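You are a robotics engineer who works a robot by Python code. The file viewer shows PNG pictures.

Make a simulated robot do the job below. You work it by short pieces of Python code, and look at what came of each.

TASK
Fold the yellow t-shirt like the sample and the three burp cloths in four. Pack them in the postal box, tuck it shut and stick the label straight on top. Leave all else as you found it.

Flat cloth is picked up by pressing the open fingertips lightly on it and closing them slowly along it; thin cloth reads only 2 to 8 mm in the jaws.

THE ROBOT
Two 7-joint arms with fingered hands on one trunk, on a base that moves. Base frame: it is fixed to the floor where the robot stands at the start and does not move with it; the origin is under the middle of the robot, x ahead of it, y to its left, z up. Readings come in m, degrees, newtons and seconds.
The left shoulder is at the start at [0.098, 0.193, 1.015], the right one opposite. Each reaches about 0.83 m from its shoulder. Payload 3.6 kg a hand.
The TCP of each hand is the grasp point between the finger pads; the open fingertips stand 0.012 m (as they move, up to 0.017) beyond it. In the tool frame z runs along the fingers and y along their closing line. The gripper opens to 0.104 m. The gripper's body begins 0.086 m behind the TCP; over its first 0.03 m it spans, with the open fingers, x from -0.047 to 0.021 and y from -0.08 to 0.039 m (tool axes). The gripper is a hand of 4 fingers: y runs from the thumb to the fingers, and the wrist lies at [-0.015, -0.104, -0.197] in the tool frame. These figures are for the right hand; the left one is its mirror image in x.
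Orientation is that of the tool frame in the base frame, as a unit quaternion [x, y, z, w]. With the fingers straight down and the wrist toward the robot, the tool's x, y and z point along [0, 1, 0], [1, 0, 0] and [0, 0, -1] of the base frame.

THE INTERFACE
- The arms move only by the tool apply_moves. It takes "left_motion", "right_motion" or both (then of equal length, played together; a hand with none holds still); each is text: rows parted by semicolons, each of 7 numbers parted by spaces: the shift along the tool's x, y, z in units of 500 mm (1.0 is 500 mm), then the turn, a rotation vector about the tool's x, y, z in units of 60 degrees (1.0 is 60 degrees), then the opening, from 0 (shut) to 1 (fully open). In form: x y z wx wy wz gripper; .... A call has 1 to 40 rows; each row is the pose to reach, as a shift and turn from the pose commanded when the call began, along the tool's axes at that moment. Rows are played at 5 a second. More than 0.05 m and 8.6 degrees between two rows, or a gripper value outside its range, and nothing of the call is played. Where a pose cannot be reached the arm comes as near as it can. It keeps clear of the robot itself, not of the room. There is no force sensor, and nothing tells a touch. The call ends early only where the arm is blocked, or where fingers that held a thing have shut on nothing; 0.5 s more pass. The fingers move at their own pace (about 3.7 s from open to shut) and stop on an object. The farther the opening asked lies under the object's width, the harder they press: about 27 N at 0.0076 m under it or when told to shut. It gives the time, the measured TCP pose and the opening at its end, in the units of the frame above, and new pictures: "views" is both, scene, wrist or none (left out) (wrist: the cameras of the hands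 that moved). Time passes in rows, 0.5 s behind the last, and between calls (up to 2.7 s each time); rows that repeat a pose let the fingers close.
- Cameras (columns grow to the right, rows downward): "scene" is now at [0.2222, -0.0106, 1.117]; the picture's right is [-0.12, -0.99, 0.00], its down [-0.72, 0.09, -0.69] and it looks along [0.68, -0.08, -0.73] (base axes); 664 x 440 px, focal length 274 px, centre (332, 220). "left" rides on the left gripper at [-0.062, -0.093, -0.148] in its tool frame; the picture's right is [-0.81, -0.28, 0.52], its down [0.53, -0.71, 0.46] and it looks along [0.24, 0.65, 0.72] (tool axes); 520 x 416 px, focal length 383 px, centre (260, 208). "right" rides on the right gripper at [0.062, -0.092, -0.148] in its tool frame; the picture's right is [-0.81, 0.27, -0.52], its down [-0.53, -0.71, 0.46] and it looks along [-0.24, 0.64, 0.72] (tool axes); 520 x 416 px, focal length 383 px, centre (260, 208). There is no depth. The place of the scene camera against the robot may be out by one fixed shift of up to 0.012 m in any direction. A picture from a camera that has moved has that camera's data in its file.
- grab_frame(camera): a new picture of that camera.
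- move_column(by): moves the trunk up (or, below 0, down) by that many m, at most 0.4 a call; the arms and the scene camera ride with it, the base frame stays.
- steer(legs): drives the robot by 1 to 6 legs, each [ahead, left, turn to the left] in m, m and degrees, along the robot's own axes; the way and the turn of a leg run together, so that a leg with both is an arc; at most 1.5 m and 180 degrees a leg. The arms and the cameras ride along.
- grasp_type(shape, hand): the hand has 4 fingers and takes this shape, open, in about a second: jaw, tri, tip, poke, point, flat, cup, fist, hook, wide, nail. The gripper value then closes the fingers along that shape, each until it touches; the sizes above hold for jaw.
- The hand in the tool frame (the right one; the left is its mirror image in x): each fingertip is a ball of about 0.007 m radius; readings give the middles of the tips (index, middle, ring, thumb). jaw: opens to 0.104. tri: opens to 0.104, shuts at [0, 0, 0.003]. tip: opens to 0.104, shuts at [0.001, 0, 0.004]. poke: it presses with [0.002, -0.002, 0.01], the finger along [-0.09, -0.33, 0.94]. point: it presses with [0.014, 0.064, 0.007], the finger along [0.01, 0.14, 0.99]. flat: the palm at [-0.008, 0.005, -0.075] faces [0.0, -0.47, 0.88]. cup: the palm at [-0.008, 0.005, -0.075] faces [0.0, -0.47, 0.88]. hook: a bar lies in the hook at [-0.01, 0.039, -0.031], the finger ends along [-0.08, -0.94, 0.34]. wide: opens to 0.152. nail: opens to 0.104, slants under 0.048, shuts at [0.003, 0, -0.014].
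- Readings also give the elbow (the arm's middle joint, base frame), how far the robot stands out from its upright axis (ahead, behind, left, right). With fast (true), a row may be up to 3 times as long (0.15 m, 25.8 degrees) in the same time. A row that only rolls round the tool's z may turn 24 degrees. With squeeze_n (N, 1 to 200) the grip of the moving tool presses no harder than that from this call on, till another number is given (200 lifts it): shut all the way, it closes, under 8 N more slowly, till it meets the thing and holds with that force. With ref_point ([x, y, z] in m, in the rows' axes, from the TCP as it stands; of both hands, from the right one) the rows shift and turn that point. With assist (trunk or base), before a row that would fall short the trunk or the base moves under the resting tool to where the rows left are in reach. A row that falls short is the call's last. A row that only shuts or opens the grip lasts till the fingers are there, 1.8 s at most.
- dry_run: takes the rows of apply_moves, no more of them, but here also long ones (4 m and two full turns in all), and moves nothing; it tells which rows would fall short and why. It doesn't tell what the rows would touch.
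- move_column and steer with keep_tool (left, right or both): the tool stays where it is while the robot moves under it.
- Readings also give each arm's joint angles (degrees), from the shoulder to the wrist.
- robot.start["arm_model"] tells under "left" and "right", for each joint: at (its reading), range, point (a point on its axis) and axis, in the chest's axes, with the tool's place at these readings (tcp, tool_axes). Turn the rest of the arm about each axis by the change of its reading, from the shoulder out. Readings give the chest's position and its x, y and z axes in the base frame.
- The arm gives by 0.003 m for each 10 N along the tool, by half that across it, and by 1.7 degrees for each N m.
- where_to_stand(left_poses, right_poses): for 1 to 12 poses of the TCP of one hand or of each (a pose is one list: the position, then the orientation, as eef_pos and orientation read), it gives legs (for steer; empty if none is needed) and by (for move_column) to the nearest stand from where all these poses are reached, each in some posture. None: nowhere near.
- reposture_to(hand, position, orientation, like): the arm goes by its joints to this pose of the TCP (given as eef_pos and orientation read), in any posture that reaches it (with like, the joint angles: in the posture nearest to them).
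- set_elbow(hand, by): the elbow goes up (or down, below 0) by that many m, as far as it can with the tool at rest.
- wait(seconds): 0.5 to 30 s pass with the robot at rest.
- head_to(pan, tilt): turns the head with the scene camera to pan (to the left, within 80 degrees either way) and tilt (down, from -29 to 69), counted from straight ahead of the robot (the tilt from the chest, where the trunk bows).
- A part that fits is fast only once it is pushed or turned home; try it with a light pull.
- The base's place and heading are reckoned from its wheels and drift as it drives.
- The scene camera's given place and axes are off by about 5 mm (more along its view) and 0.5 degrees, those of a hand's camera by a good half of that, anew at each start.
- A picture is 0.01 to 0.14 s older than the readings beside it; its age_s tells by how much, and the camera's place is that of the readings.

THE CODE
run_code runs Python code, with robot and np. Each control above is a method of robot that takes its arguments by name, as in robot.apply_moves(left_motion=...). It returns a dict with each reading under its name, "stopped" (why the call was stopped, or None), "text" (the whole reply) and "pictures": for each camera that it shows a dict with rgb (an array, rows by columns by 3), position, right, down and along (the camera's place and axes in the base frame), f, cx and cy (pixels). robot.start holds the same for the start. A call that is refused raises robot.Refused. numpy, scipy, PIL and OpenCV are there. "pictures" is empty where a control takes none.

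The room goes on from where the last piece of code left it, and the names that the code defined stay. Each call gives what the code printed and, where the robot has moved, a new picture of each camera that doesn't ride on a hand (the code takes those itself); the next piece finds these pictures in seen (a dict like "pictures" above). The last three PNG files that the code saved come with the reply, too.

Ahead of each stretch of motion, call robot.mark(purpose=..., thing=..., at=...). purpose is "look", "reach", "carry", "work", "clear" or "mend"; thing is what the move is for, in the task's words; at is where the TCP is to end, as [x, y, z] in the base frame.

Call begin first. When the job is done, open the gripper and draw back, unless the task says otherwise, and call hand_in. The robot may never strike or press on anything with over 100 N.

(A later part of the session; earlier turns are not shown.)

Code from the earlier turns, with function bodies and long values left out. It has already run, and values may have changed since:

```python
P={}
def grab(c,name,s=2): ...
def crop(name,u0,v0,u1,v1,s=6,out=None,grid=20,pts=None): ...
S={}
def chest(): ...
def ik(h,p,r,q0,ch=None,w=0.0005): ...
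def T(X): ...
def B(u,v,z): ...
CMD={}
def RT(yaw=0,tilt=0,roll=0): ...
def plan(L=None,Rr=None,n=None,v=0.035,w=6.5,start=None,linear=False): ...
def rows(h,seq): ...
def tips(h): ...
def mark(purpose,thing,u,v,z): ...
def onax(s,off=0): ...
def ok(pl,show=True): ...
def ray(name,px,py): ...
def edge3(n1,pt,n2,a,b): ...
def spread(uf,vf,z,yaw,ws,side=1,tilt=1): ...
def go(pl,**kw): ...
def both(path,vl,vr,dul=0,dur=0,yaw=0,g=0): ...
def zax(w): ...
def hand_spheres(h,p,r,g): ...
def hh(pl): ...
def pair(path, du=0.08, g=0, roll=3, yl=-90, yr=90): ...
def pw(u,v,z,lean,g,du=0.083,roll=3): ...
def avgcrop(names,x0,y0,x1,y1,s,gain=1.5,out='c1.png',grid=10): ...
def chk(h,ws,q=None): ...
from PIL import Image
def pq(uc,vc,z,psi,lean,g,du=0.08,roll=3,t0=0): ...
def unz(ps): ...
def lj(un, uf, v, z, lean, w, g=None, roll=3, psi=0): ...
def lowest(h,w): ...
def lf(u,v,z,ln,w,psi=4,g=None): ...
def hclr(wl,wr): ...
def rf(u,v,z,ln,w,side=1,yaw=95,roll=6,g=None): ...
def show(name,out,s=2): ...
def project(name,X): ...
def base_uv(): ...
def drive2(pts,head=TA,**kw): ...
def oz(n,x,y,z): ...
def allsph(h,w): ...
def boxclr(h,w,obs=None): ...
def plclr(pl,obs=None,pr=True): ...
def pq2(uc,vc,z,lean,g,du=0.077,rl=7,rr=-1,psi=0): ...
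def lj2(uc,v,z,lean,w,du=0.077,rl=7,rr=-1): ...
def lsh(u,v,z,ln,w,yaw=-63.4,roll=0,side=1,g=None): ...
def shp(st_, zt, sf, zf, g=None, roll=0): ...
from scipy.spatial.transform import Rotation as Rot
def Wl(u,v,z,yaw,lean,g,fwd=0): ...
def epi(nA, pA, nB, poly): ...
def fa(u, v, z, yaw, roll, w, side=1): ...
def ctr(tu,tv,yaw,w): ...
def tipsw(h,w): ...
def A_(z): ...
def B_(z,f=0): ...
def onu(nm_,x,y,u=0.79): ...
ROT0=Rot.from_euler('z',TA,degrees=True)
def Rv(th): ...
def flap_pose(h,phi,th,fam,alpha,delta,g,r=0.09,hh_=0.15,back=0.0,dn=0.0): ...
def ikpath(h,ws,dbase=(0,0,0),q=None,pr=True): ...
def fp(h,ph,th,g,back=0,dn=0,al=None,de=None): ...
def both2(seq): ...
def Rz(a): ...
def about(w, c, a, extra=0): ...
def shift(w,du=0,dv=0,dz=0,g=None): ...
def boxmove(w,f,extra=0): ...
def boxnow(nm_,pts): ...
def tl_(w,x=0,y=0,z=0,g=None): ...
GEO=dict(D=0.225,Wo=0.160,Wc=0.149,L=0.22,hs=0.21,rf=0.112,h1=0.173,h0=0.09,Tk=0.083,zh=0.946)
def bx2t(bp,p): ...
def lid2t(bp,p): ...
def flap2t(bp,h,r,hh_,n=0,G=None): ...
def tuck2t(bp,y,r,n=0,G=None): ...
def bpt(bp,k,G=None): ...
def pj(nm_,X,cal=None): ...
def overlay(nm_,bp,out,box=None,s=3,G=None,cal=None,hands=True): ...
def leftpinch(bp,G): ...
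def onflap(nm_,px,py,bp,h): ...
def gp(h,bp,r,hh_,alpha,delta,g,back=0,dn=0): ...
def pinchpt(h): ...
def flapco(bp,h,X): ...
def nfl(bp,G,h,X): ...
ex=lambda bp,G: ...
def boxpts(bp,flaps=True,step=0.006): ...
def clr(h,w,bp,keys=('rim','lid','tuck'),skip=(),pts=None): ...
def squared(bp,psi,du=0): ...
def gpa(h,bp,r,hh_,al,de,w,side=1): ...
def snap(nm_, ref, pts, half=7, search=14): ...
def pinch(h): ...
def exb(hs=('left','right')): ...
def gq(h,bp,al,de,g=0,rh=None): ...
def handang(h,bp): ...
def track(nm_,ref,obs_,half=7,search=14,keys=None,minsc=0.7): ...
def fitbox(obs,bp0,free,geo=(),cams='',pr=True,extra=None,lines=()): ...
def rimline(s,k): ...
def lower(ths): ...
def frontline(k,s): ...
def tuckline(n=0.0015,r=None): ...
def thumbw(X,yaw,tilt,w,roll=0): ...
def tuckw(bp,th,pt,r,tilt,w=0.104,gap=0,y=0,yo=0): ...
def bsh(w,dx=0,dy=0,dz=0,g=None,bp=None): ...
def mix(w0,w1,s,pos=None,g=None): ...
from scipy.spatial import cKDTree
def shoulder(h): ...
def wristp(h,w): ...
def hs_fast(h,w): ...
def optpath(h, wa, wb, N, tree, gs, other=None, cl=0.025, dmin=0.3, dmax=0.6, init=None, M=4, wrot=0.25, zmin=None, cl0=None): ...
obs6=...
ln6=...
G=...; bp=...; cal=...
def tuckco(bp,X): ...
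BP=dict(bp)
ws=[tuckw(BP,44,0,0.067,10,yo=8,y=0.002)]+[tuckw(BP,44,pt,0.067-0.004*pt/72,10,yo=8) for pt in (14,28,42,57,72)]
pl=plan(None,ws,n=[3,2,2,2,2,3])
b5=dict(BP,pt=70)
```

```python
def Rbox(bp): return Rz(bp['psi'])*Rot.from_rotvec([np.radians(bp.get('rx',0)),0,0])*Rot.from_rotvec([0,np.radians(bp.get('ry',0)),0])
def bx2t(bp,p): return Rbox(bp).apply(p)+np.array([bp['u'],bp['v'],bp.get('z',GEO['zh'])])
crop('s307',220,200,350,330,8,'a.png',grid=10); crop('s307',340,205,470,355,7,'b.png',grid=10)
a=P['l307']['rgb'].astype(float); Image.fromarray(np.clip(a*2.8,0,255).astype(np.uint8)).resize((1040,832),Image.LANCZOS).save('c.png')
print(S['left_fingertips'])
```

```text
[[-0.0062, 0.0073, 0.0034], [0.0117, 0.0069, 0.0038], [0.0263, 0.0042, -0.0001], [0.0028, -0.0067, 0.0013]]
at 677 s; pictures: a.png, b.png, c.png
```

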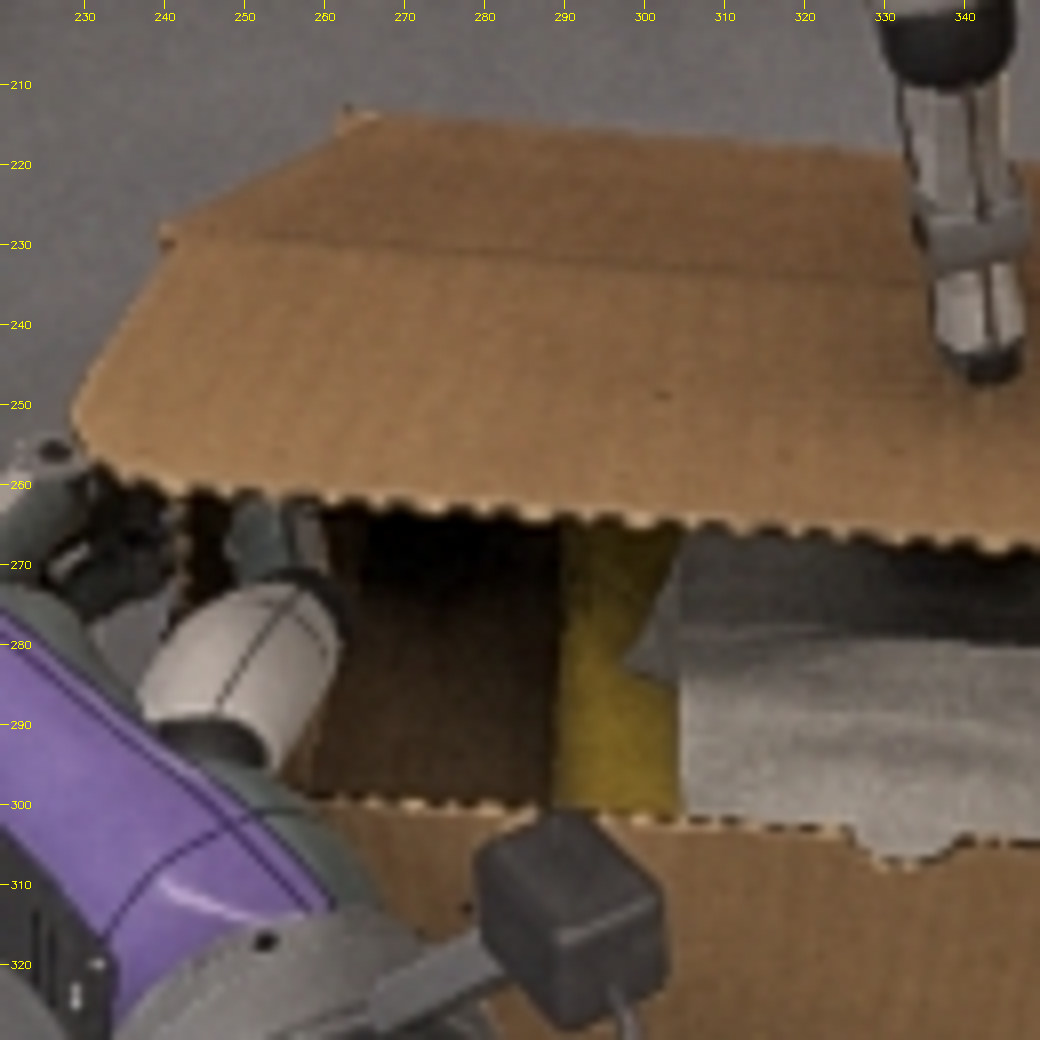

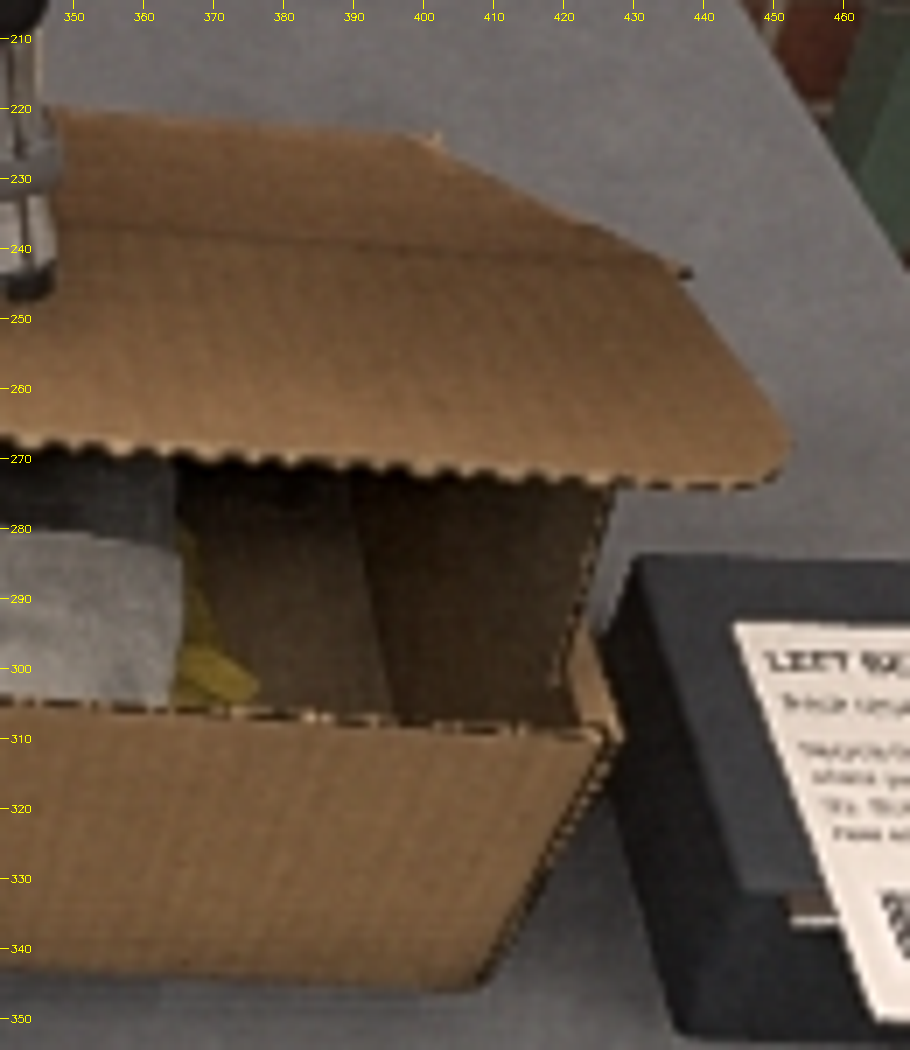

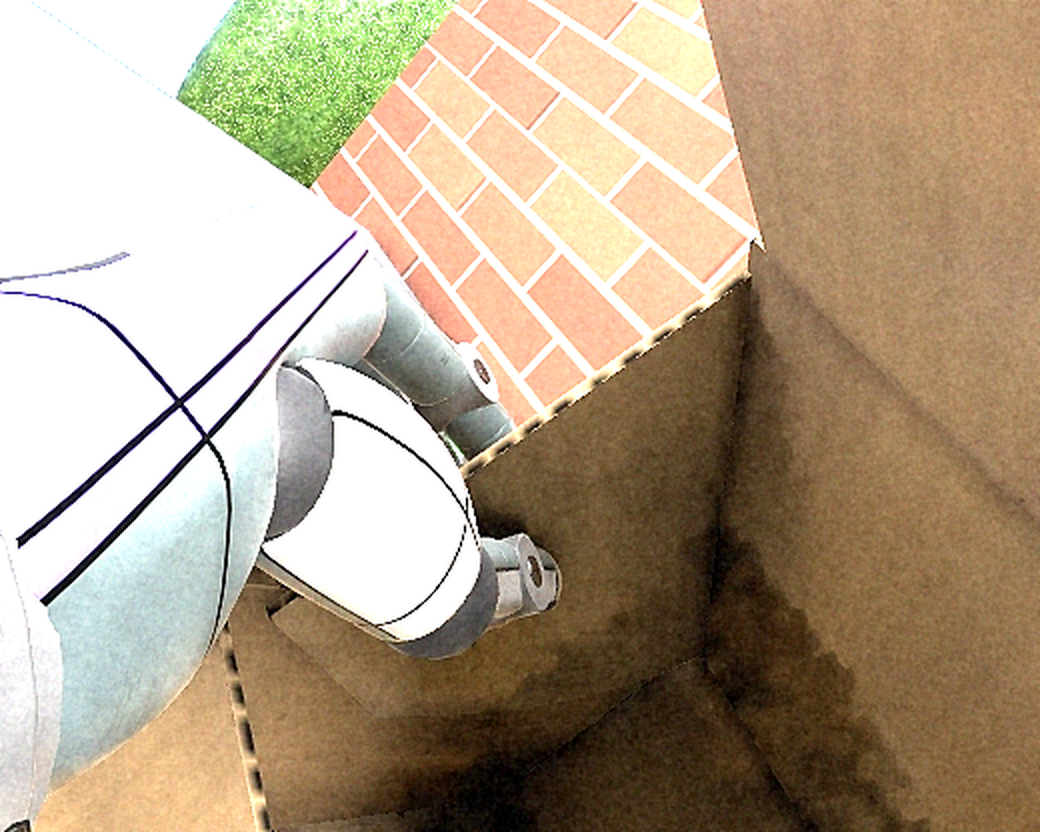

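```python
def lidp(y,h_,n=0.003): return lambda bp,G: lid2t(bp,[n,y*G['Wc']/abs(y) if abs(y)==1 else y,G['L'] if h_ is None else h_])
def botline(): return lambda bp,G:(bpt(bp,'FbL',G),bpt(bp,'FbR',G))
obs7=[('s307','FR',428.5,310),('s307','FbR',408.5,345),('s307',lidp(1,None),239.5,228.5),('s307',lidp(-1,None),438.5,243),('s307','BL',261.8,213),('s307','BR',402.5,223),
('r307','BL',131,124),('l307','topL',376,122),('l307','fsL',375,138.5),('l307','fuL',136,309),('l307','hbL',353,329)]
ln7=[('s307',tuckline(),[(245,260.3),(343,268),(440,273.8)]),('s307',frontline('D',1),[(262,300.5),(322,304)]),('s307',botline(),[(345,342.5)]),('l307',frontline('Di',1),[(115,313),(136,414)]),
('r307',lambda bp,G:(lid2t(bp,[0.003,0.1,G['L']]),lid2t(bp,[0.003,-0.1,G['L']])),[(0,162),(215,365)])]
b0=dict(BP,th=56,pt=25,rx=5,ry=0,z=0.96,psi=0)
bp,G,cal=fitbox(obs7,b0,['u','v','z','psi','rx','ry','th','pt'],lines=ln7)
print(flapco(bp,'left',pinch('left')).round(4),tuckco(bp,tips('right')[3]).round(4))
print([bx2t(bp,[x,y,-0.123]).round(3) for x in(0,-0.2235) for y in(0.159,-0.159)])
print([Rbox(bp).inv().apply(X-bx2t(bp,[0,0,0])).round(4) for X in tips('left')])
overlay('s307',bp,'a.png',(170,120,490,420),3)
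```

```text
{'u': 0.792, 'v': -0.1822, 'psi': -0.8117, 'th': 58.7264, 'pl': 89.8491, 'pr': 89.8885, 'pt': 14.0612, 'rx': 5.723, 'ry': -3.2554, 'z': 0.9717}
[('s307', 'FR', [0.2, 2.4]), ('s307', 'FbR', [-0.5, 2.4]), ('s307', '.', [0.9, 0.2]), ('s307', '.', [0.9, 2.8]), ('s307', 'BL', [1.4, -0.9]), ('s307', 'BR', [1.1, 1.7]), ('r307', 'BL', [2.6, -1.5]), ('l307', 'topL', [-0.5, 0.8]), ('l307', 'fsL', [-0.8, -1.6]), ('l307', 'fuL', [-6.4, 2.2]), ('l307', 'hbL', [3.1, -3.4])]
lines [-0.8 -0.6  1.4 -0.7  0.2  0.8 -0.6  0.2 -1.3 -5.9]
[0.0591 0.146  0.0021] [0.0023 0.0295 0.0108]
[array([ 0.801, -0.012,  0.865]), array([ 0.797, -0.328,  0.834]), array([ 0.578, -0.007,  0.853]), array([ 0.574, -0.324,  0.821])]
[array([-0.1522,  0.1551,  0.0344]), array([-0.1549,  0.1562,  0.0167]), array([-0.1615,  0.1551,  0.0029]), array([-0.1573,  0.1421,  0.025 ])]
at 677 s; pictures: a.png
```

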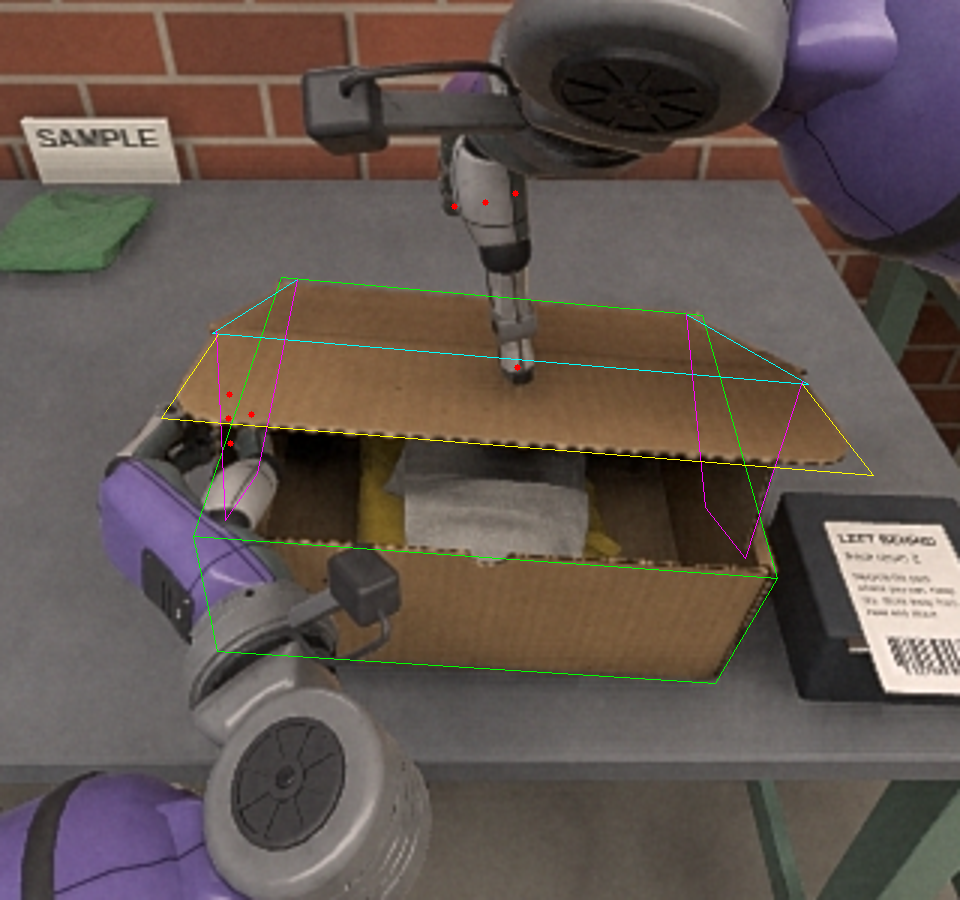

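```python
Btilt=dict(bp)
ws=[tuckw(BP,44,pt,r,10,yo=8) for pt,r in ((45,0.063),(20,0.063),(0,0.064))]
pl=plan(None,ws,n=[4,3,3])
mark('mend','postal box',*T(ws[-1][0]))
go(pl)
grab('scene','s308',0); grab('right','r308',0); grab('left','l308',0)
overlay('s308',BP,'a.png',(170,120,490,420),3); overlay('r308',BP,'b.png',None,2); show('l308','c.png')
print(S['right_fingertips'],S['left_fingertips'])
```

```text
["right joints allow a turn about the tool's z of: [130.0, -140.0]"]
rows 10 clock 679.3
left at [ 0.6352 -0.0341  1.0074] off mm [-0.3 -0.2  0.4] deg 0.27 w 0.0024 jaw q [44.4, 26.9, -56.1, 119.7, -58.3, -95.2, 151.3]
right at [ 0.6591 -0.1734  1.1688] off mm [-0.5 -0.1  0.3] deg 0.18 w 0.0985 jaw q [119.1, 25.5, -70.9, 106.1, 56.6, -90.3, 63.7]
[[0.0061, 0.0578, 0.0025], [-0.0115, 0.0594, 0.0035], [-0.0285, 0.06, -0.0003], [-0.0003, -0.0594, 0.0023]] [[-0.0099, 0.0081, 0.0046], [0.0104, 0.0068, 0.002], [0.0267, 0.0029, -0.0012], [-0.0027, -0.0066, 0.0013]]
at 680 s; pictures: scene, a.png, b.png, c.png
```

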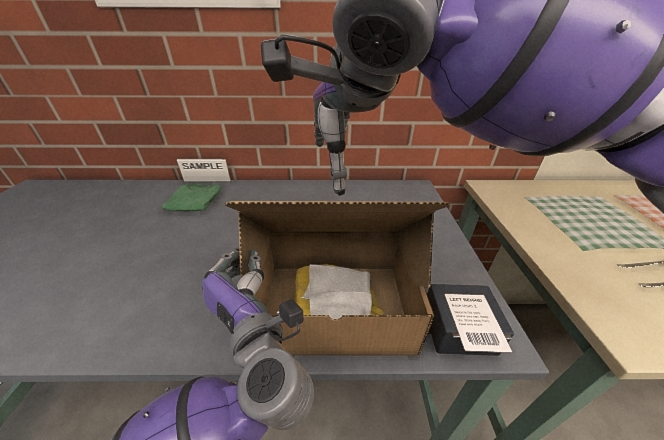

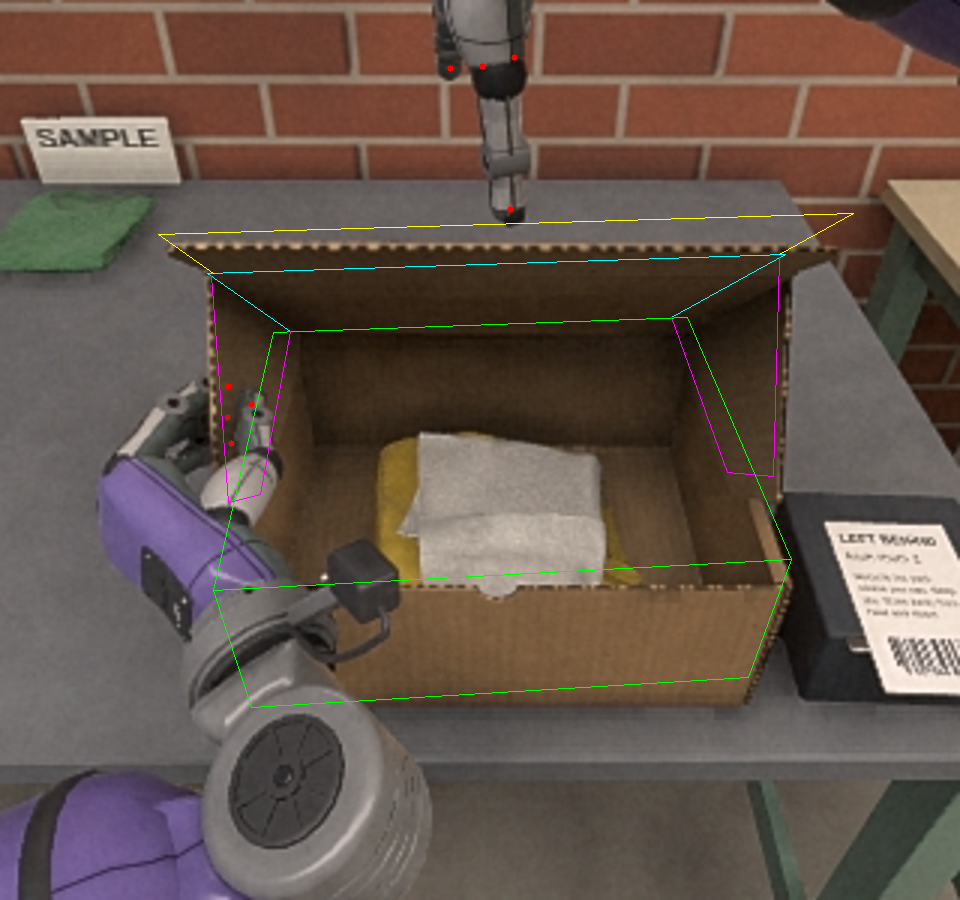

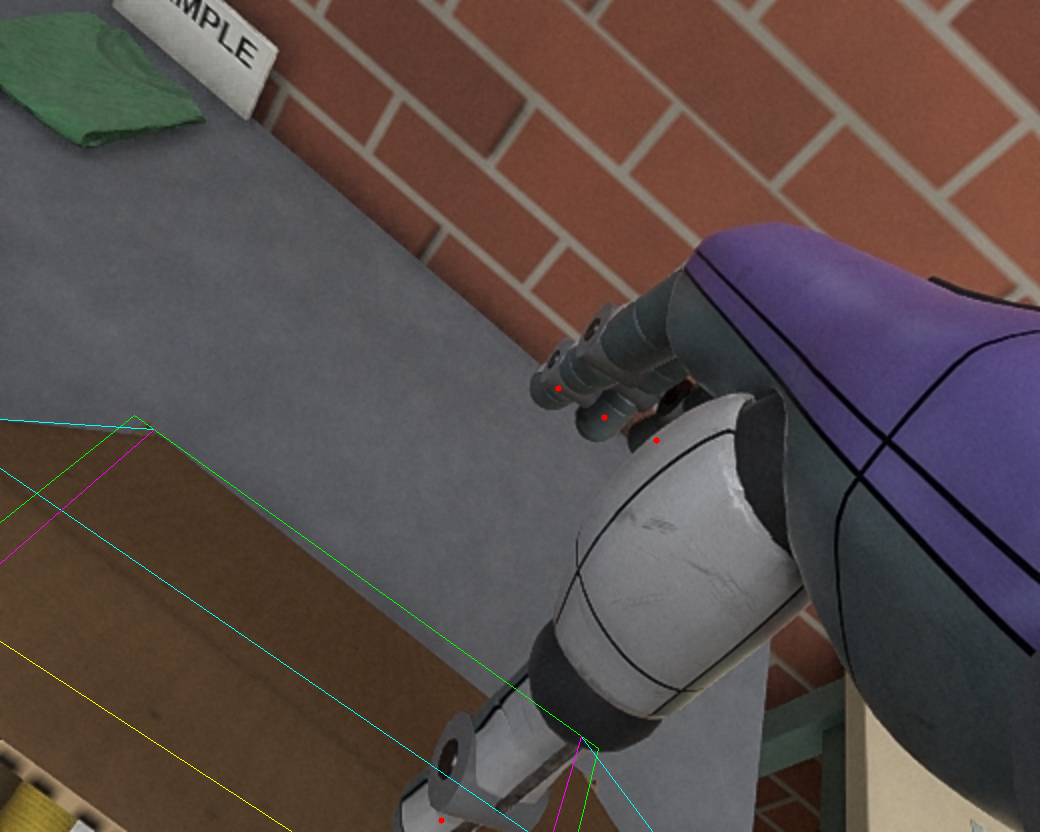

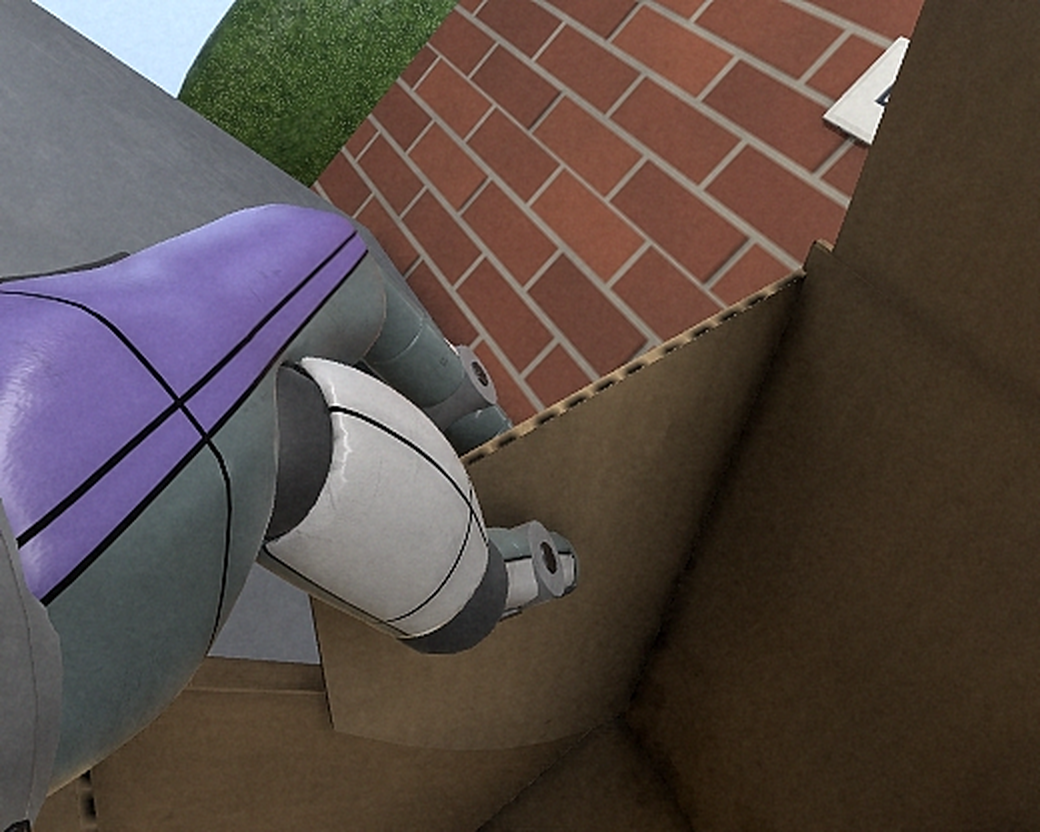

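```python
crop('s308',215,190,340,235,9,'a.png',grid=10); crop('s308',380,190,460,360,7,'b.png',grid=10); crop('l308',20,310,330,416,4,'c.png',grid=20)
```

```text
at 680 s; pictures: a.png, b.png, c.png
```

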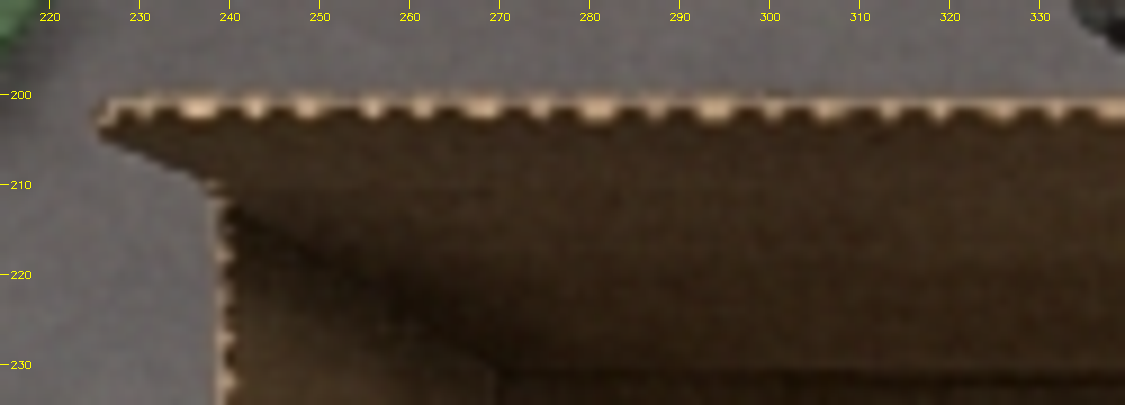

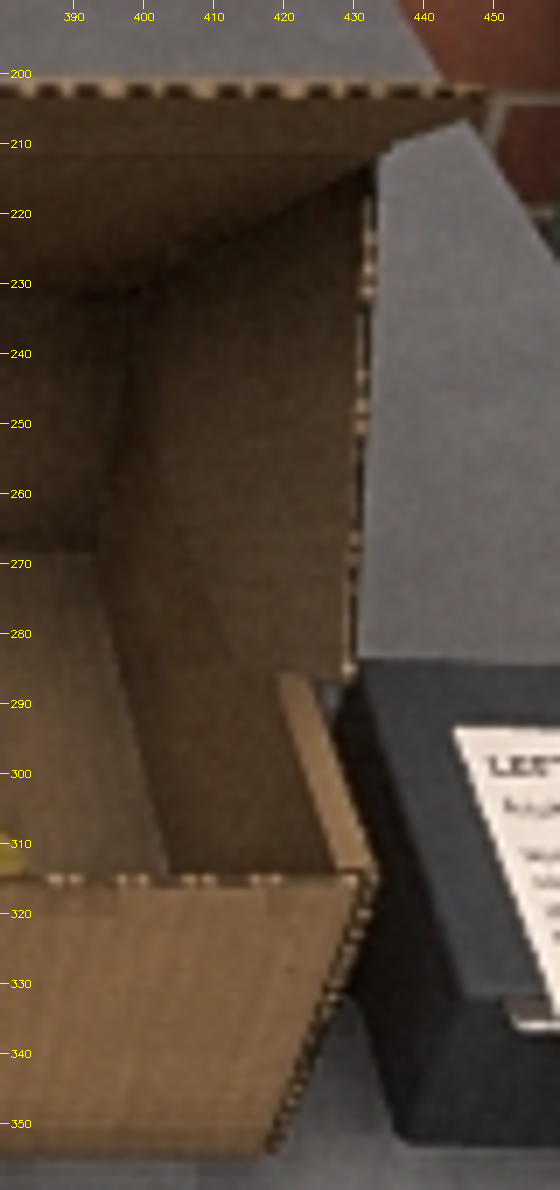

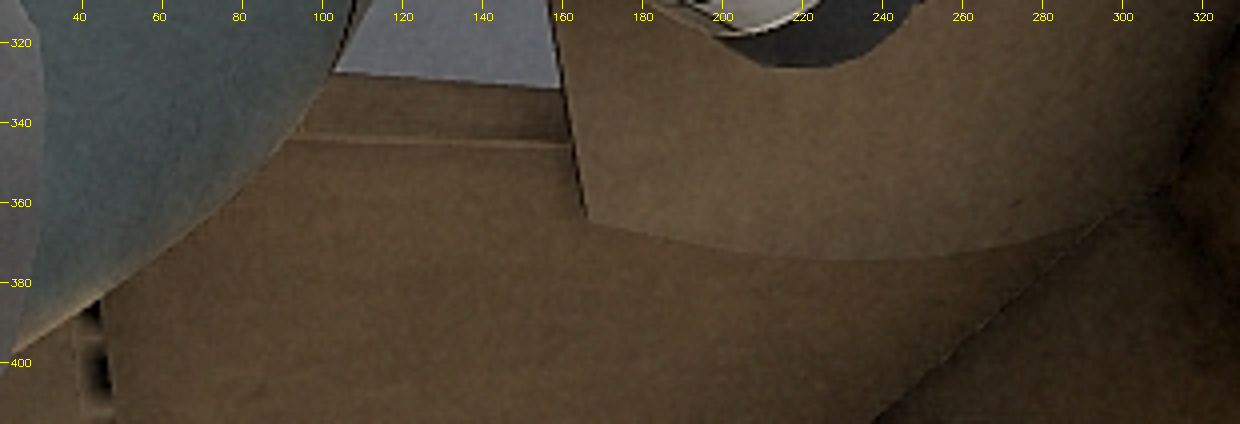

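```python
obs8=[('s308','topL',237.3,211),('s308','topR',433.7,212),('s308','fuR',428.5,286.8),('s308','FR',433.8,315.5),('s308','FbR',419.5,354.5),('l308','topL',407,122.5),('l308','fsL',402,137.5),('l308','flL',166,364.5),('l308','hbL',312,357.5)]
ln8=[('l308',rimline(1,'Wi'),[(92,344),(160,346)]),('l308',rimline(1,'Wo'),[(104,327),(158,331.5)]),('l308',frontline('Di',1),[(44.5,384),(48.5,415)]),
('s308',rimline(-1,'Wi'),[(419,286),(427.3,313)]),('s308',tuckline(),[(236,201.5),(330,201.7),(440,202.2)]),('r308',tuckline(),[(0,376),(52,415)])]
bp,G,cal=fitbox(obs8,dict(BP,psi=0,pt=7,rx=0,ry=0,z=0.946),['u','v','psi','th','pt','pl','pr','rx','ry','z'],extra=exb(('left',)),lines=ln8)
bp,G,cal=fitbox(obs8,dict(BP,psi=0,pt=7),['u','v','psi','th','pt','pl','pr'],extra=exb(('left',)),lines=ln8)
BP=dict(bp)
print(flapco(bp,'left',pinch('left')).round(4),tuckco(bp,tips('right')[3]).round(4))
```

```text
{'u': 0.7814, 'v': -0.1829, 'psi': -0.1998, 'th': 44.2884, 'pl': 89.7466, 'pr': 90.1593, 'pt': 6.0849, 'rx': -0.1656, 'ry': 0.0293, 'z': 0.947}
[('s308', 'topL', [0.4, 0.1]), ('s308', 'topR', [1.2, -0.8]), ('s308', 'fuR', [-0.0, 0.7]), ('s308', 'FR', [0.5, 0.3]), ('s308', 'FbR', [0.3, 0.5]), ('l308', 'topL', [0.1, -0.4]), ('l308', 'fsL', [-0.5, -1.4]), ('l308', 'flL', [-0.5, 0.3]), ('l308', 'hbL', [1.2, -0.6])]
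lines [ 0.5 -0.1 -0.5 -0.1  0.2 -0.1 -0.5 -1.   2.5  2.3  1.9 -0.5 -1.2]
extra [-0.37]
{'u': 0.7818, 'v': -0.1823, 'psi': -0.1537, 'th': 44.0896, 'pl': 89.9812, 'pr': 89.7954, 'pt': 6.7992}
[('s308', 'topL', [0.5, -0.1]), ('s308', 'topR', [0.8, -0.7]), ('s308', 'fuR', [0.0, 0.7]), ('s308', 'FR', [-0.1, 0.6]), ('s308', 'FbR', [-0.3, 0.6]), ('l308', 'topL', [0.3, 0.5]), ('l308', 'fsL', [-0.4, -0.5]), ('l308', 'flL', [-0.4, 0.2]), ('l308', 'hbL', [0.4, -0.9])]
lines [ 0.5 -0.  -0.6 -0.1  0.7  0.4  0.2 -0.4  2.9  2.9  2.7 -0.7 -1.4]
extra [-0.52]
[0.0604 0.1453 0.0011] [-0.0033  0.055   0.0239]
at 680 s; pictures: none, as the robot has not moved
```

```python
def fingw(X,yaw,tilt,w,roll=0):
    r=RT(yaw,tilt,roll); return (B(*X)-r.apply([0,w/2+0.007,0.004]),r,w/0.104)
def tuckf(bp,th,pt,r,tilt,w,y=0.02,gap=0,yo=0):
    b=dict(bp,th=th,pt=pt); return fingw(tuck2t(b,y,r,0.003+0.0065+gap),bp['psi']+yo,tilt,w)
def backw(bp,y,gap=0,dz=-0.022,yaw=-85,tilt=15,roll=10,w=0.0):
    # left hand: side of the index tip against the back wall
    r=RT(bp['psi']+yaw,tilt,roll); X=bx2t(bp,[0.003+0.007+0.004+gap,y,dz])
    return (B(*X)-r.apply([-0.006,w/2+0.007,0.004]),r,w/0.104)
RS=[tuckf(BP,44,7,0.10,66,0.04,gap=0.018),tuckf(BP,44,7,0.058,66,0),tuckf(BP,44,45,0.058,86,0),tuckf(BP,44,80,0.058,100,0),tuckf(BP,46,94,0.056,92,0.05),tuckf(BP,55,108,0.053,70,0.05),tuckf(BP,74,106,0.05,62,0.05)]
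wl0=tuple(CMD['left']); LS=[wl0,bsh(wl0,-0.045,0.004,0.012,0.04)]; wb=backw(BP,0.07)
print([wristp('right',w).round(3).tolist() for w in RS],wristp('left',wb).round(3))
def chest_at(du,dv,dps,dz=0):
    c,C=chest(); bu,bv,_=base_uv(); o=B(bu,bv,0); Rr_=Rz(dps)
    return (Rr_.apply(c-o)+o+(B(du,dv,dz)-B(0,0,0)),Rr_.as_matrix()@C)
def iks(h,ws,ch,q):
    out=[]
    for w in ws:
        q,e=ik(h,w[0],w[1],q,ch=ch); out.append(np.r_[q,e*1000])
    return np.round(out).astype(int)
for cand in ((0,0,0),(-0.03,0,-17),(-0.04,0.02,-22),(-0.02,0,-12)):
    ch=chest_at(*cand); print(cand)
    print(iks('right',[tuple(CMD['right'])]+RS,ch,np.array(S['right_joint angles'])))
    print(iks('left',LS,ch,np.array(S['left_joint angles']))); print(iks('left',[wb],ch,np.array([80,30,-50,60,40,-50,70.])))
```

```text
[[0.333, -0.176, 1.149], [0.362, -0.176, 1.127], [0.364, -0.176, 1.017], [0.398, -0.176, 0.934], [0.385, -0.176, 0.918], [0.343, -0.176, 0.964], [0.321, -0.176, 0.93]] [0.768 0.045 1.09 ]
(0, 0, 0)
[[ 119   26  -71  106   57  -90   64    0]
 [  86   16  -85  141  -44 -113   63    0]
 [  84   20  -86  135  -43 -106   69    0]
 [  82   22 -103  124  -73 -105   82    0]
 [  80   19 -109  107  -87 -108   95    0]
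 [  76   19 -109  106  -81 -107   97    0]
 [  74   21 -105  119  -64 -106   90    0]
 [  68   21 -107  115  -61 -106   94    0]]
[[ 44  27 -56 120 -58 -95 152   0]
 [ 40  30 -58 129 -62 -99 148   0]]
[[101   8 -70  11 124 -70 -99   3]]
(-0.03, 0, -17)
[[ 120    2  -73   82   57  -79   52    0]
 [ 104    4  -96  126  -26 -105   86    0]
 [ 103    4  -98  120  -27 -100   90    0]
 [  99    1 -115  109  -54 -106  101    0]
 [  93   -3 -123   91  -68 -111  111    0]
 [  90   -3 -123   90  -63 -108  113    0]
 [  90    2 -118  105  -47 -103  106    0]
 [  84    2 -121  103  -44 -102  108    0]]
[[  35   42  -44  126  -54 -102  157    0]
 [  31   44  -46  134  -59 -108  155    0]]
[[ 87  37 -46  39 106 -69 -86   0]]
(-0.04, 0.02, -22)
[[ 122   -3  -74   76   60  -74   47    0]
 [ 107    3  -97  124  -24  -99   90    0]
 [ 105    3  -99  117  -25  -94   94    0]
 [ 100    0 -115  107  -53 -102  105    0]
 [  94   -5 -123   87  -67 -107  116    0]
 [  90   -5 -124   87  -63 -104  117    0]
 [  92    0 -119  103  -45  -99  109    0]
 [  86    0 -122  101  -43  -97  111    0]]
[[  33   43  -41  125  -54 -105  158    0]
 [  29   44  -43  134  -59 -111  155    0]]
[[ 87  43 -51  43 112 -65 -85   0]]
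(-0.02, 0, -12)
[[ 120    9  -72   90   56  -82   56    0]
 [ 106    7  -98  131  -25 -112   87    0]
 [ 105    9 -100  125  -27 -106   91    0]
 [ 101    5 -118  114  -54 -113   99    0]
 [  92    2 -122   96  -71 -113  106    0]
 [  89    3 -122   95  -67 -111  109    0]
 [  88    7 -117  110  -50 -106  102    0]
 [  82    7 -119  107  -47 -105  105    0]]
[[  39   37  -48  124  -56 -100  155    0]
 [  34   39  -50  133  -60 -105  152    0]]
[[ 87  27 -34  36  92 -73 -86   0]]
at 680 s; pictures: none, as the robot has not moved
```

```python
def backp(bp,y,a=30,p=35,gap=0,dz=-0.014,w=0.104,tw=0):
    n=np.array([1.,0,0]); d=np.array([0,-np.cos(np.radians(p)),-np.sin(np.radians(p))]); a=np.radians(a)
    z=d*np.cos(a)-n*np.sin(a); yv=n*np.cos(a)+d*np.sin(a)
    r=ROT0*Rz(bp['psi'])*Rot.from_matrix(np.c_[np.cross(yv,z),yv,z])*Rot.from_rotvec([0,0,np.radians(tw)])
    X=bx2t(bp,[0.003+0.007+gap,y,dz])
    return (B(*X)-r.apply([-0.006,w/2+0.007,0.003]),r,w/0.104)
pts=boxpts(dict(BP,th=60)); pts44=boxpts(BP)
for y,a,p in ((0.115,30,25),(0.115,30,35),(0.11,35,30),(0.10,40,30),(0.11,30,15)):
    wb=backp(BP,y,a,p); print(y,a,p,[(Rbox(BP).inv().apply(X-bx2t(BP,[0,0,0]))).round(3).tolist() for X in tipsw('left',wb)],wristp('left',wb).round(3),clr('left',wb,BP,('rim','lid','left'),skip=(0,10,20),pts=pts44))
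    print(iks('left',[wb],chest(),np.array([72,54,-37,60,56,-40,84.])))
for yo in (0,8,14):
    k=dict(y=0.06,yo=yo)
    RS=[tuckf(BP,44,7,0.10,66,0.04,gap=0.018,**k),tuckf(BP,44,7,0.058,66,0,**k),tuckf(BP,44,45,0.058,86,0,**k),tuckf(BP,44,80,0.058,100,0,**k),tuckf(BP,46,94,0.056,92,0.05,**k),tuckf(BP,55,108,0.053,70,0.05,**k),tuckf(BP,74,106,0.05,62,0.05,**k)]
    print(yo); print(iks('right',RS,chest(),np.array(S['right_joint angles'])))
    wb=backp(BP,0.115,30,25); away=bsh(wl0,-0.03,0.2,0.03)
    r=robot.dry_run(left_motion=rows('left',[bsh(wl0,-0.045,0.004,0.012,0.04),away,wb]+[wb]*len(RS)),right_motion=rows('right',[tuple(CMD['right'])]*3+RS))
    print('\n'.join(l for l in r['text'].split('\n') if 'fingertips at' not in l)[:900])
```

```text
0.115 30 25 [[0.01, 0.115, -0.014], [0.009, 0.121, -0.03], [0.012, 0.131, -0.043], [-0.093, 0.172, 0.006]] [0.752 0.173 1.021] {'rim': (0.006, 1), 'lid': (0.012, 1), 'left': (0.016, 30)}
[[ 92  19 -50  11 120 -84 -17  20]]
0.115 30 35 [[0.01, 0.115, -0.014], [0.009, 0.124, -0.028], [0.012, 0.136, -0.04], [-0.093, 0.168, 0.016]] [0.752 0.153 1.061] {'rim': (0.006, 1), 'lid': (0.011, 1), 'left': (0.012, 30)}
[[ 96  17 -53  11 112 -83 -14   7]]
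0.11 35 30 [[0.01, 0.11, -0.014], [0.009, 0.118, -0.029], [0.013, 0.128, -0.042], [-0.087, 0.173, 0.015]] [0.774 0.161 1.042] {'rim': (0.007, 1), 'lid': (0.012, 1), 'left': (0.017, 30)}
[[ 95  18 -55  11 118 -86 -15  29]]
0.1 40 30 [[0.01, 0.1, -0.014], [0.009, 0.108, -0.029], [0.013, 0.118, -0.042], [-0.081, 0.17, 0.019]] [0.796 0.152 1.043] {'rim': (0.007, 1), 'lid': (0.013, 1), 'left': (0.014, 30)}
[[ 96  17 -54  11 115 -89 -14  45]]
0.11 30 15 [[0.01, 0.11, -0.014], [0.01, 0.114, -0.031], [0.012, 0.121, -0.046], [-0.093, 0.17, -0.004]] [0.752 0.179 0.978] {'rim': (0.004, 30), 'lid': (0.013, 1), 'left': (0.014, 30)}
[[ 88  19 -46  11 126 -86 -20  33]]
0
[[  85    8  -85  134  -46 -113   61    0]
 [  84   12  -85  129  -45 -107   67    0]
 [  82   14 -102  118  -71 -106   81    0]
 [  80   12 -109  101  -84 -109   93    0]
 [  76   12 -109  100  -80 -108   96    0]
 [  73   14 -104  113  -63 -107   89    0]
 [  67   13 -106  110  -60 -106   93    0]]
left hand would fall short: row 3, 4, 5, 6, 7, 8, 9, 10 (row 3: the arm is stretched; short by 0.013 m and 5.0 degrees; the last pose is in reach with the trunk moved by -0.05 m; with assist the robot looks for a place from which the rows are in reach)
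8
[[  98   15  -94  139  -33 -113   77    0]
 [  97   18  -95  134  -34 -106   82    0]
 [  93   16 -113  122  -64 -110   92    0]
 [  89   13 -120  104  -78 -113  102    0]
 [  86   13 -120  103  -73 -111  104    0]
 [  84   16 -116  117  -56 -108   99    0]
 [  78   16 -117  114  -53 -107  102    0]]
left hand would fall short: row 3, 4, 5, 6, 7, 8, 9, 10 (row 3: the arm is stretched; short by 0.013 m and 5.0 degrees; the last pose is in reach with the trunk moved by -0.05 m; with assist the robot looks for a place from which the rows are in reach)
14
[[ 109   20 -101  142  -26 -109   90    0]
 [ 107   22 -104  136  -28 -103   94    0]
 [ 101   17 -120  124  -60 -110  100    0]
 [  94   14 -124  106  -76 -113  108    0]
 [  90   14 -125  105  -72 -111  111    0]
 [  90   18 -122  120  -54 -106  105    0]
 [  85   17 -124  116  -52 -105  108    0]]
left hand would fall short: row 3, 4, 5, 6, 7, 8, 9, 10 (row 3: the arm is stretched; short by 0.013 m and 5.0 degrees; the last pose is in reach with the trunk moved by -0.05 m; with assist the robot looks for a place from which the rows are in reach)
at 680 s; pictures: scene
```

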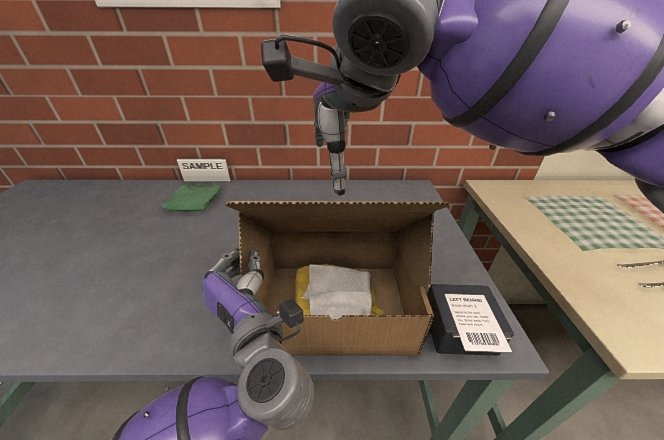

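```python
def RSeq(yo,y=0.06):
    k=dict(y=y,yo=yo)
    return [tuckf(BP,44,7,0.095,66,0.04,gap=0.018,**k),tuckf(BP,44,7,0.058,66,0,**k),tuckf(BP,44,45,0.058,86,0,**k),tuckf(BP,44,80,0.058,100,0,**k),tuckf(BP,46,94,0.056,92,0.05,**k),tuckf(BP,55,108,0.053,70,0.05,**k),tuckf(BP,74,106,0.05,62,0.05,**k)]
wb=backp(BP,0.115,30,33)
def inv_base(w,du,dv,dps):
    bu,bv,_=base_uv(); o=B(bu,bv,0); Ri=Rz(-dps)
    return (Ri.apply(w[0]-(B(du,dv,0)-B(0,0,0))-o)+o,Ri*w[1],w[2])
for cand in ((0,0.0,-15),(0,0.03,-15),(-0.01,0.03,-20),(-0.02,0.05,-22)):
    ch=chest_at(*cand); print('==',cand)
    RS=RSeq(0)
    a=iks('right',[tuple(CMD['right'])]+RS,ch,np.array(S['right_joint angles'])); print(a[:,3],a[:,5],a[:,7])
    print(iks('left',LS,ch,np.array(S['left_joint angles'])),iks('left',[wb],ch,np.array([80,40,-50,50,100,-70,0.])))
    away=mix(wl0,wb,0.3,(0.62,0.13,1.0),0.08)
    Lq=[wl0,LS[1],away,wb]+[wb]*len(RS); Rq=[tuple(CMD['right'])]*4+RS
    r=robot.dry_run(left_motion=rows('left',[inv_base(w,*cand) for w in Lq]),right_motion=rows('right',[inv_base(w,*cand) for w in Rq]))
    print('\n'.join(l for l in r['text'].split('\n') if 'fingertips at' not in l)[:700])
```

```text
== (0, 0.0, -15)
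[ 93 125 120 110  92  91 105 103] [ -83 -113 -108 -113 -113 -111 -107 -106] [0 0 0 0 0 0 0 0]
[[  34   41  -47  129  -58 -104  156    0]
 [  30   42  -49  137  -63 -109  153    0]] [[ 76  47 -39  46 116 -78  -1   0]]
every row is in reach
== (0, 0.03, -15)
[ 95 130 125 114  96  95 110 107] [ -82 -113 -108 -113 -113 -111 -107 -106] [0 0 0 0 0 0 0 0]
[[  36   35  -49  126  -61 -105  152    0]
 [  32   35  -52  134  -67 -109  149    0]] [[ 75  46 -40  50 115 -74   2   0]]
every row is in reach
== (-0.01, 0.03, -20)
[ 88 125 120 110  91  90 106 103] [ -79 -107 -102 -109 -113 -110 -105 -104] [0 0 0 0 0 0 0 0]
[[  32   38  -43  128  -60 -106  154    0]
 [  28   39  -46  136  -66 -110  150    0]] [[ 71  52 -37  51 118 -74   1   0]]
every row is in reach
== (-0.02, 0.05, -22)
[ 85 125 120 109  90  90 106 103] [ -77 -102  -97 -104 -109 -106 -101 -100] [0 0 0 0 0 0 0 0]
[[  33   36  -42  126  -61 -106  152    0]
 [  29   36  -45  134  -67 -111  149    0]] [[ 71  52 -37  51 118 -72   2   0]]
every row is in reach
at 680 s; pictures: scene
```

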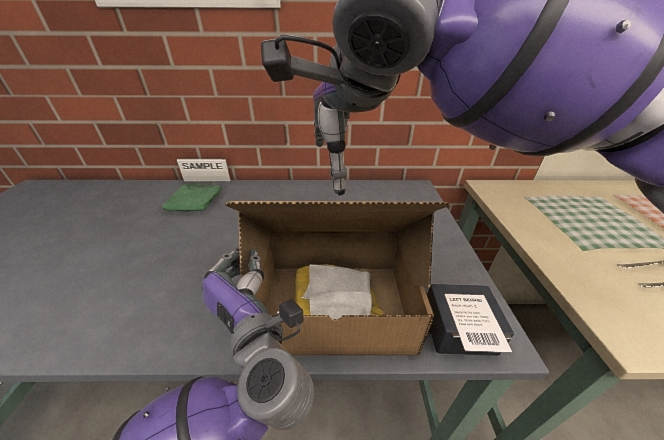

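```python
wb=backp(BP,0.115,30,30); wpl=bsh(wb,-0.06,0.095,0.015)
l1=bsh(wl0,-0.002,0.001,0.001,0.032); l2=bsh(wl0,-0.042,0.003,0.014,0.048)
pts=boxpts(BP); tree=cKDTree(np.vstack(list(pts.values())))
print(np.degrees((wpl[1]*l2[1].inv()).magnitude()),T(wpl[0]).round(3))
N=17; gs=np.minimum(0.104,0.048+0.0054*np.arange(N+1))
path=optpath('left',l2,wpl,N,tree,gs,other=hs_fast('right',CMD['right']),cl=0.022,dmin=0.29,dmax=0.595,init=[(0.585,0.01,1.02),(0.60,0.05,1.01),(0.63,0.07,0.99),(0.66,0.07,0.97)],cl0=0.01,zmin=0.86)
pl=plan([l1,l2],None,n=[5,3]); pl['left']+=path; prev=wl0
for i,w in enumerate(pl['left']):
    print(i,T(w[0]).round(3),round(np.linalg.norm(w[0]-prev[0]),3),round(np.degrees((w[1]*prev[1].inv()).magnitude()),1),clr('left',w,BP,('rim','lid','tuck','left'),pts=pts)); prev=w
print(hh(pl).round(3)); ikpath('left',pl['left'][::2]); print(ok(pl))
```

```text
113.16779552181613 [0.683 0.059 0.958]
0 [ 0.635 -0.034  1.007] 0.0 0.0 {'rim': (0.029, 20), 'lid': (0.05, 0), 'tuck': (0.08, 2), 'left': (0.002, 0)}
1 [ 0.635 -0.034  1.007] 0.0 0.0 {'rim': (0.03, 20), 'lid': (0.05, 0), 'tuck': (0.081, 2), 'left': (0.005, 0)}
2 [ 0.635 -0.033  1.007] 0.0 0.0 {'rim': (0.032, 20), 'lid': (0.051, 0), 'tuck': (0.082, 2), 'left': (0.009, 0)}
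3 [ 0.634 -0.033  1.008] 0.001 0.0 {'rim': (0.034, 20), 'lid': (0.052, 0), 'tuck': (0.082, 1), 'left': (0.012, 0)}
4 [ 0.634 -0.033  1.008] 0.001 0.0 {'rim': (0.035, 45), 'lid': (0.053, 0), 'tuck': (0.083, 1), 'left': (0.015, 0)}
5 [ 0.627 -0.032  1.01 ] 0.007 0.0 {'rim': (0.04, 20), 'lid': (0.057, 0), 'tuck': (0.082, 1), 'left': (0.018, 30)}
6 [ 0.612 -0.032  1.015] 0.016 0.0 {'rim': (0.046, 20), 'lid': (0.064, 0), 'tuck': (0.079, 0), 'left': (0.019, 30)}
7 [ 0.594 -0.031  1.021] 0.019 0.0 {'rim': (0.053, 20), 'lid': (0.073, 0), 'tuck': (0.079, 0), 'left': (0.021, 30)}
8 [ 0.59  -0.029  1.01 ] 0.012 7.0 {'rim': (0.046, 20), 'lid': (0.081, 0), 'tuck': (0.089, 0), 'left': (0.023, 30)}
9 [ 0.587 -0.027  1.   ] 0.011 7.0 {'rim': (0.039, 32), 'lid': (0.087, 0), 'tuck': (0.098, 0), 'left': (0.022, 30)}
10 [ 0.586 -0.023  0.992] 0.009 6.9 {'rim': (0.031, 31), 'lid': (0.091, 0), 'tuck': (0.106, 0), 'left': (0.022, 30)}
11 [ 0.585 -0.018  0.986] 0.008 6.8 {'rim': (0.026, 30), 'lid': (0.094, 0), 'tuck': (0.111, 0), 'left': (0.022, 30)}
12 [ 0.587 -0.011  0.984] 0.008 6.8 {'rim': (0.023, 30), 'lid': (0.095, 0), 'tuck': (0.116, 0), 'left': (0.022, 30)}
13 [ 0.59  -0.003  0.982] 0.009 6.8 {'rim': (0.022, 30), 'lid': (0.094, 0), 'tuck': (0.12, 0), 'left': (0.022, 30)}
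14 [0.596 0.006 0.982] 0.01 6.7 {'rim': (0.022, 30), 'lid': (0.093, 0), 'tuck': (0.124, 0), 'left': (0.023, 30)}
15 [0.604 0.014 0.981] 0.011 6.6 {'rim': (0.023, 30), 'lid': (0.091, 0), 'tuck': (0.13, 0), 'left': (0.026, 30)}
16 [0.614 0.021 0.979] 0.012 6.6 {'rim': (0.028, 30), 'lid': (0.088, 0), 'tuck': (0.137, 0), 'left': (0.032, 30)}
17 [0.624 0.027 0.977] 0.012 6.6 {'rim': (0.035, 30), 'lid': (0.085, 0), 'tuck': (0.141, 34), 'left': (0.04, 30)}
18 [0.633 0.033 0.975] 0.011 6.6 {'rim': (0.044, 30), 'lid': (0.083, 0), 'tuck': (0.143, 34), 'left': (0.049, 30)}
19 [0.641 0.038 0.973] 0.01 6.6 {'rim': (0.054, 30), 'lid': (0.08, 0), 'tuck': (0.146, 34), 'left': (0.059, 30)}
20 [0.649 0.043 0.97 ] 0.01 6.6 {'rim': (0.056, 0), 'lid': (0.078, 0), 'tuck': (0.15, 34), 'left': (0.062, 0)}
21 [0.657 0.047 0.967] 0.01 6.6 {'rim': (0.052, 0), 'lid': (0.076, 0), 'tuck': (0.155, 34), 'left': (0.06, 0)}
22 [0.666 0.051 0.964] 0.01 6.6 {'rim': (0.049, 0), 'lid': (0.073, 0), 'tuck': (0.161, 31), 'left': (0.058, 0)}
23 [0.674 0.055 0.961] 0.01 6.6 {'rim': (0.046, 0), 'lid': (0.071, 0), 'tuck': (0.166, 31), 'left': (0.056, 0)}
24 [0.683 0.059 0.958] 0.01 6.6 {'rim': (0.044, 0), 'lid': (0.07, 0), 'tuck': (0.173, 30), 'left': (0.055, 0)}
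[0.13  0.13  0.13  0.131 0.131 0.136 0.145 0.158 0.172 0.187 0.2   0.21
 0.217 0.224 0.231 0.238 0.245 0.253 0.261 0.266 0.268 0.27  0.273 0.276
 0.28 ]
[[ 44  27 -56 120 -58 -95 152   0]
 [ 44  27 -56 120 -58 -95 152   0]
 [ 44  27 -56 120 -58 -95 151   0]
 [ 42  29 -57 125 -60 -97 150   0]
 [ 39  36 -58 131 -58 -93 153   0]
 [ 37  50 -59 133 -53 -78 162   0]
 [ 34  63 -53 134 -47 -59 170   0]
 [ 24  69 -34 129 -39 -33 170   0]
 [ 32  74 -36 119 -31 -11 170   0]
 [ 60  75 -59 106 -26  10 170   0]
 [ 83  70 -79  89 -25  32 170   0]
 [ 93  59 -87  68 -25  54 168   0]
 [ 97  40 -89  33 -27  81 162   0]]
True
at 680 s; pictures: scene
```

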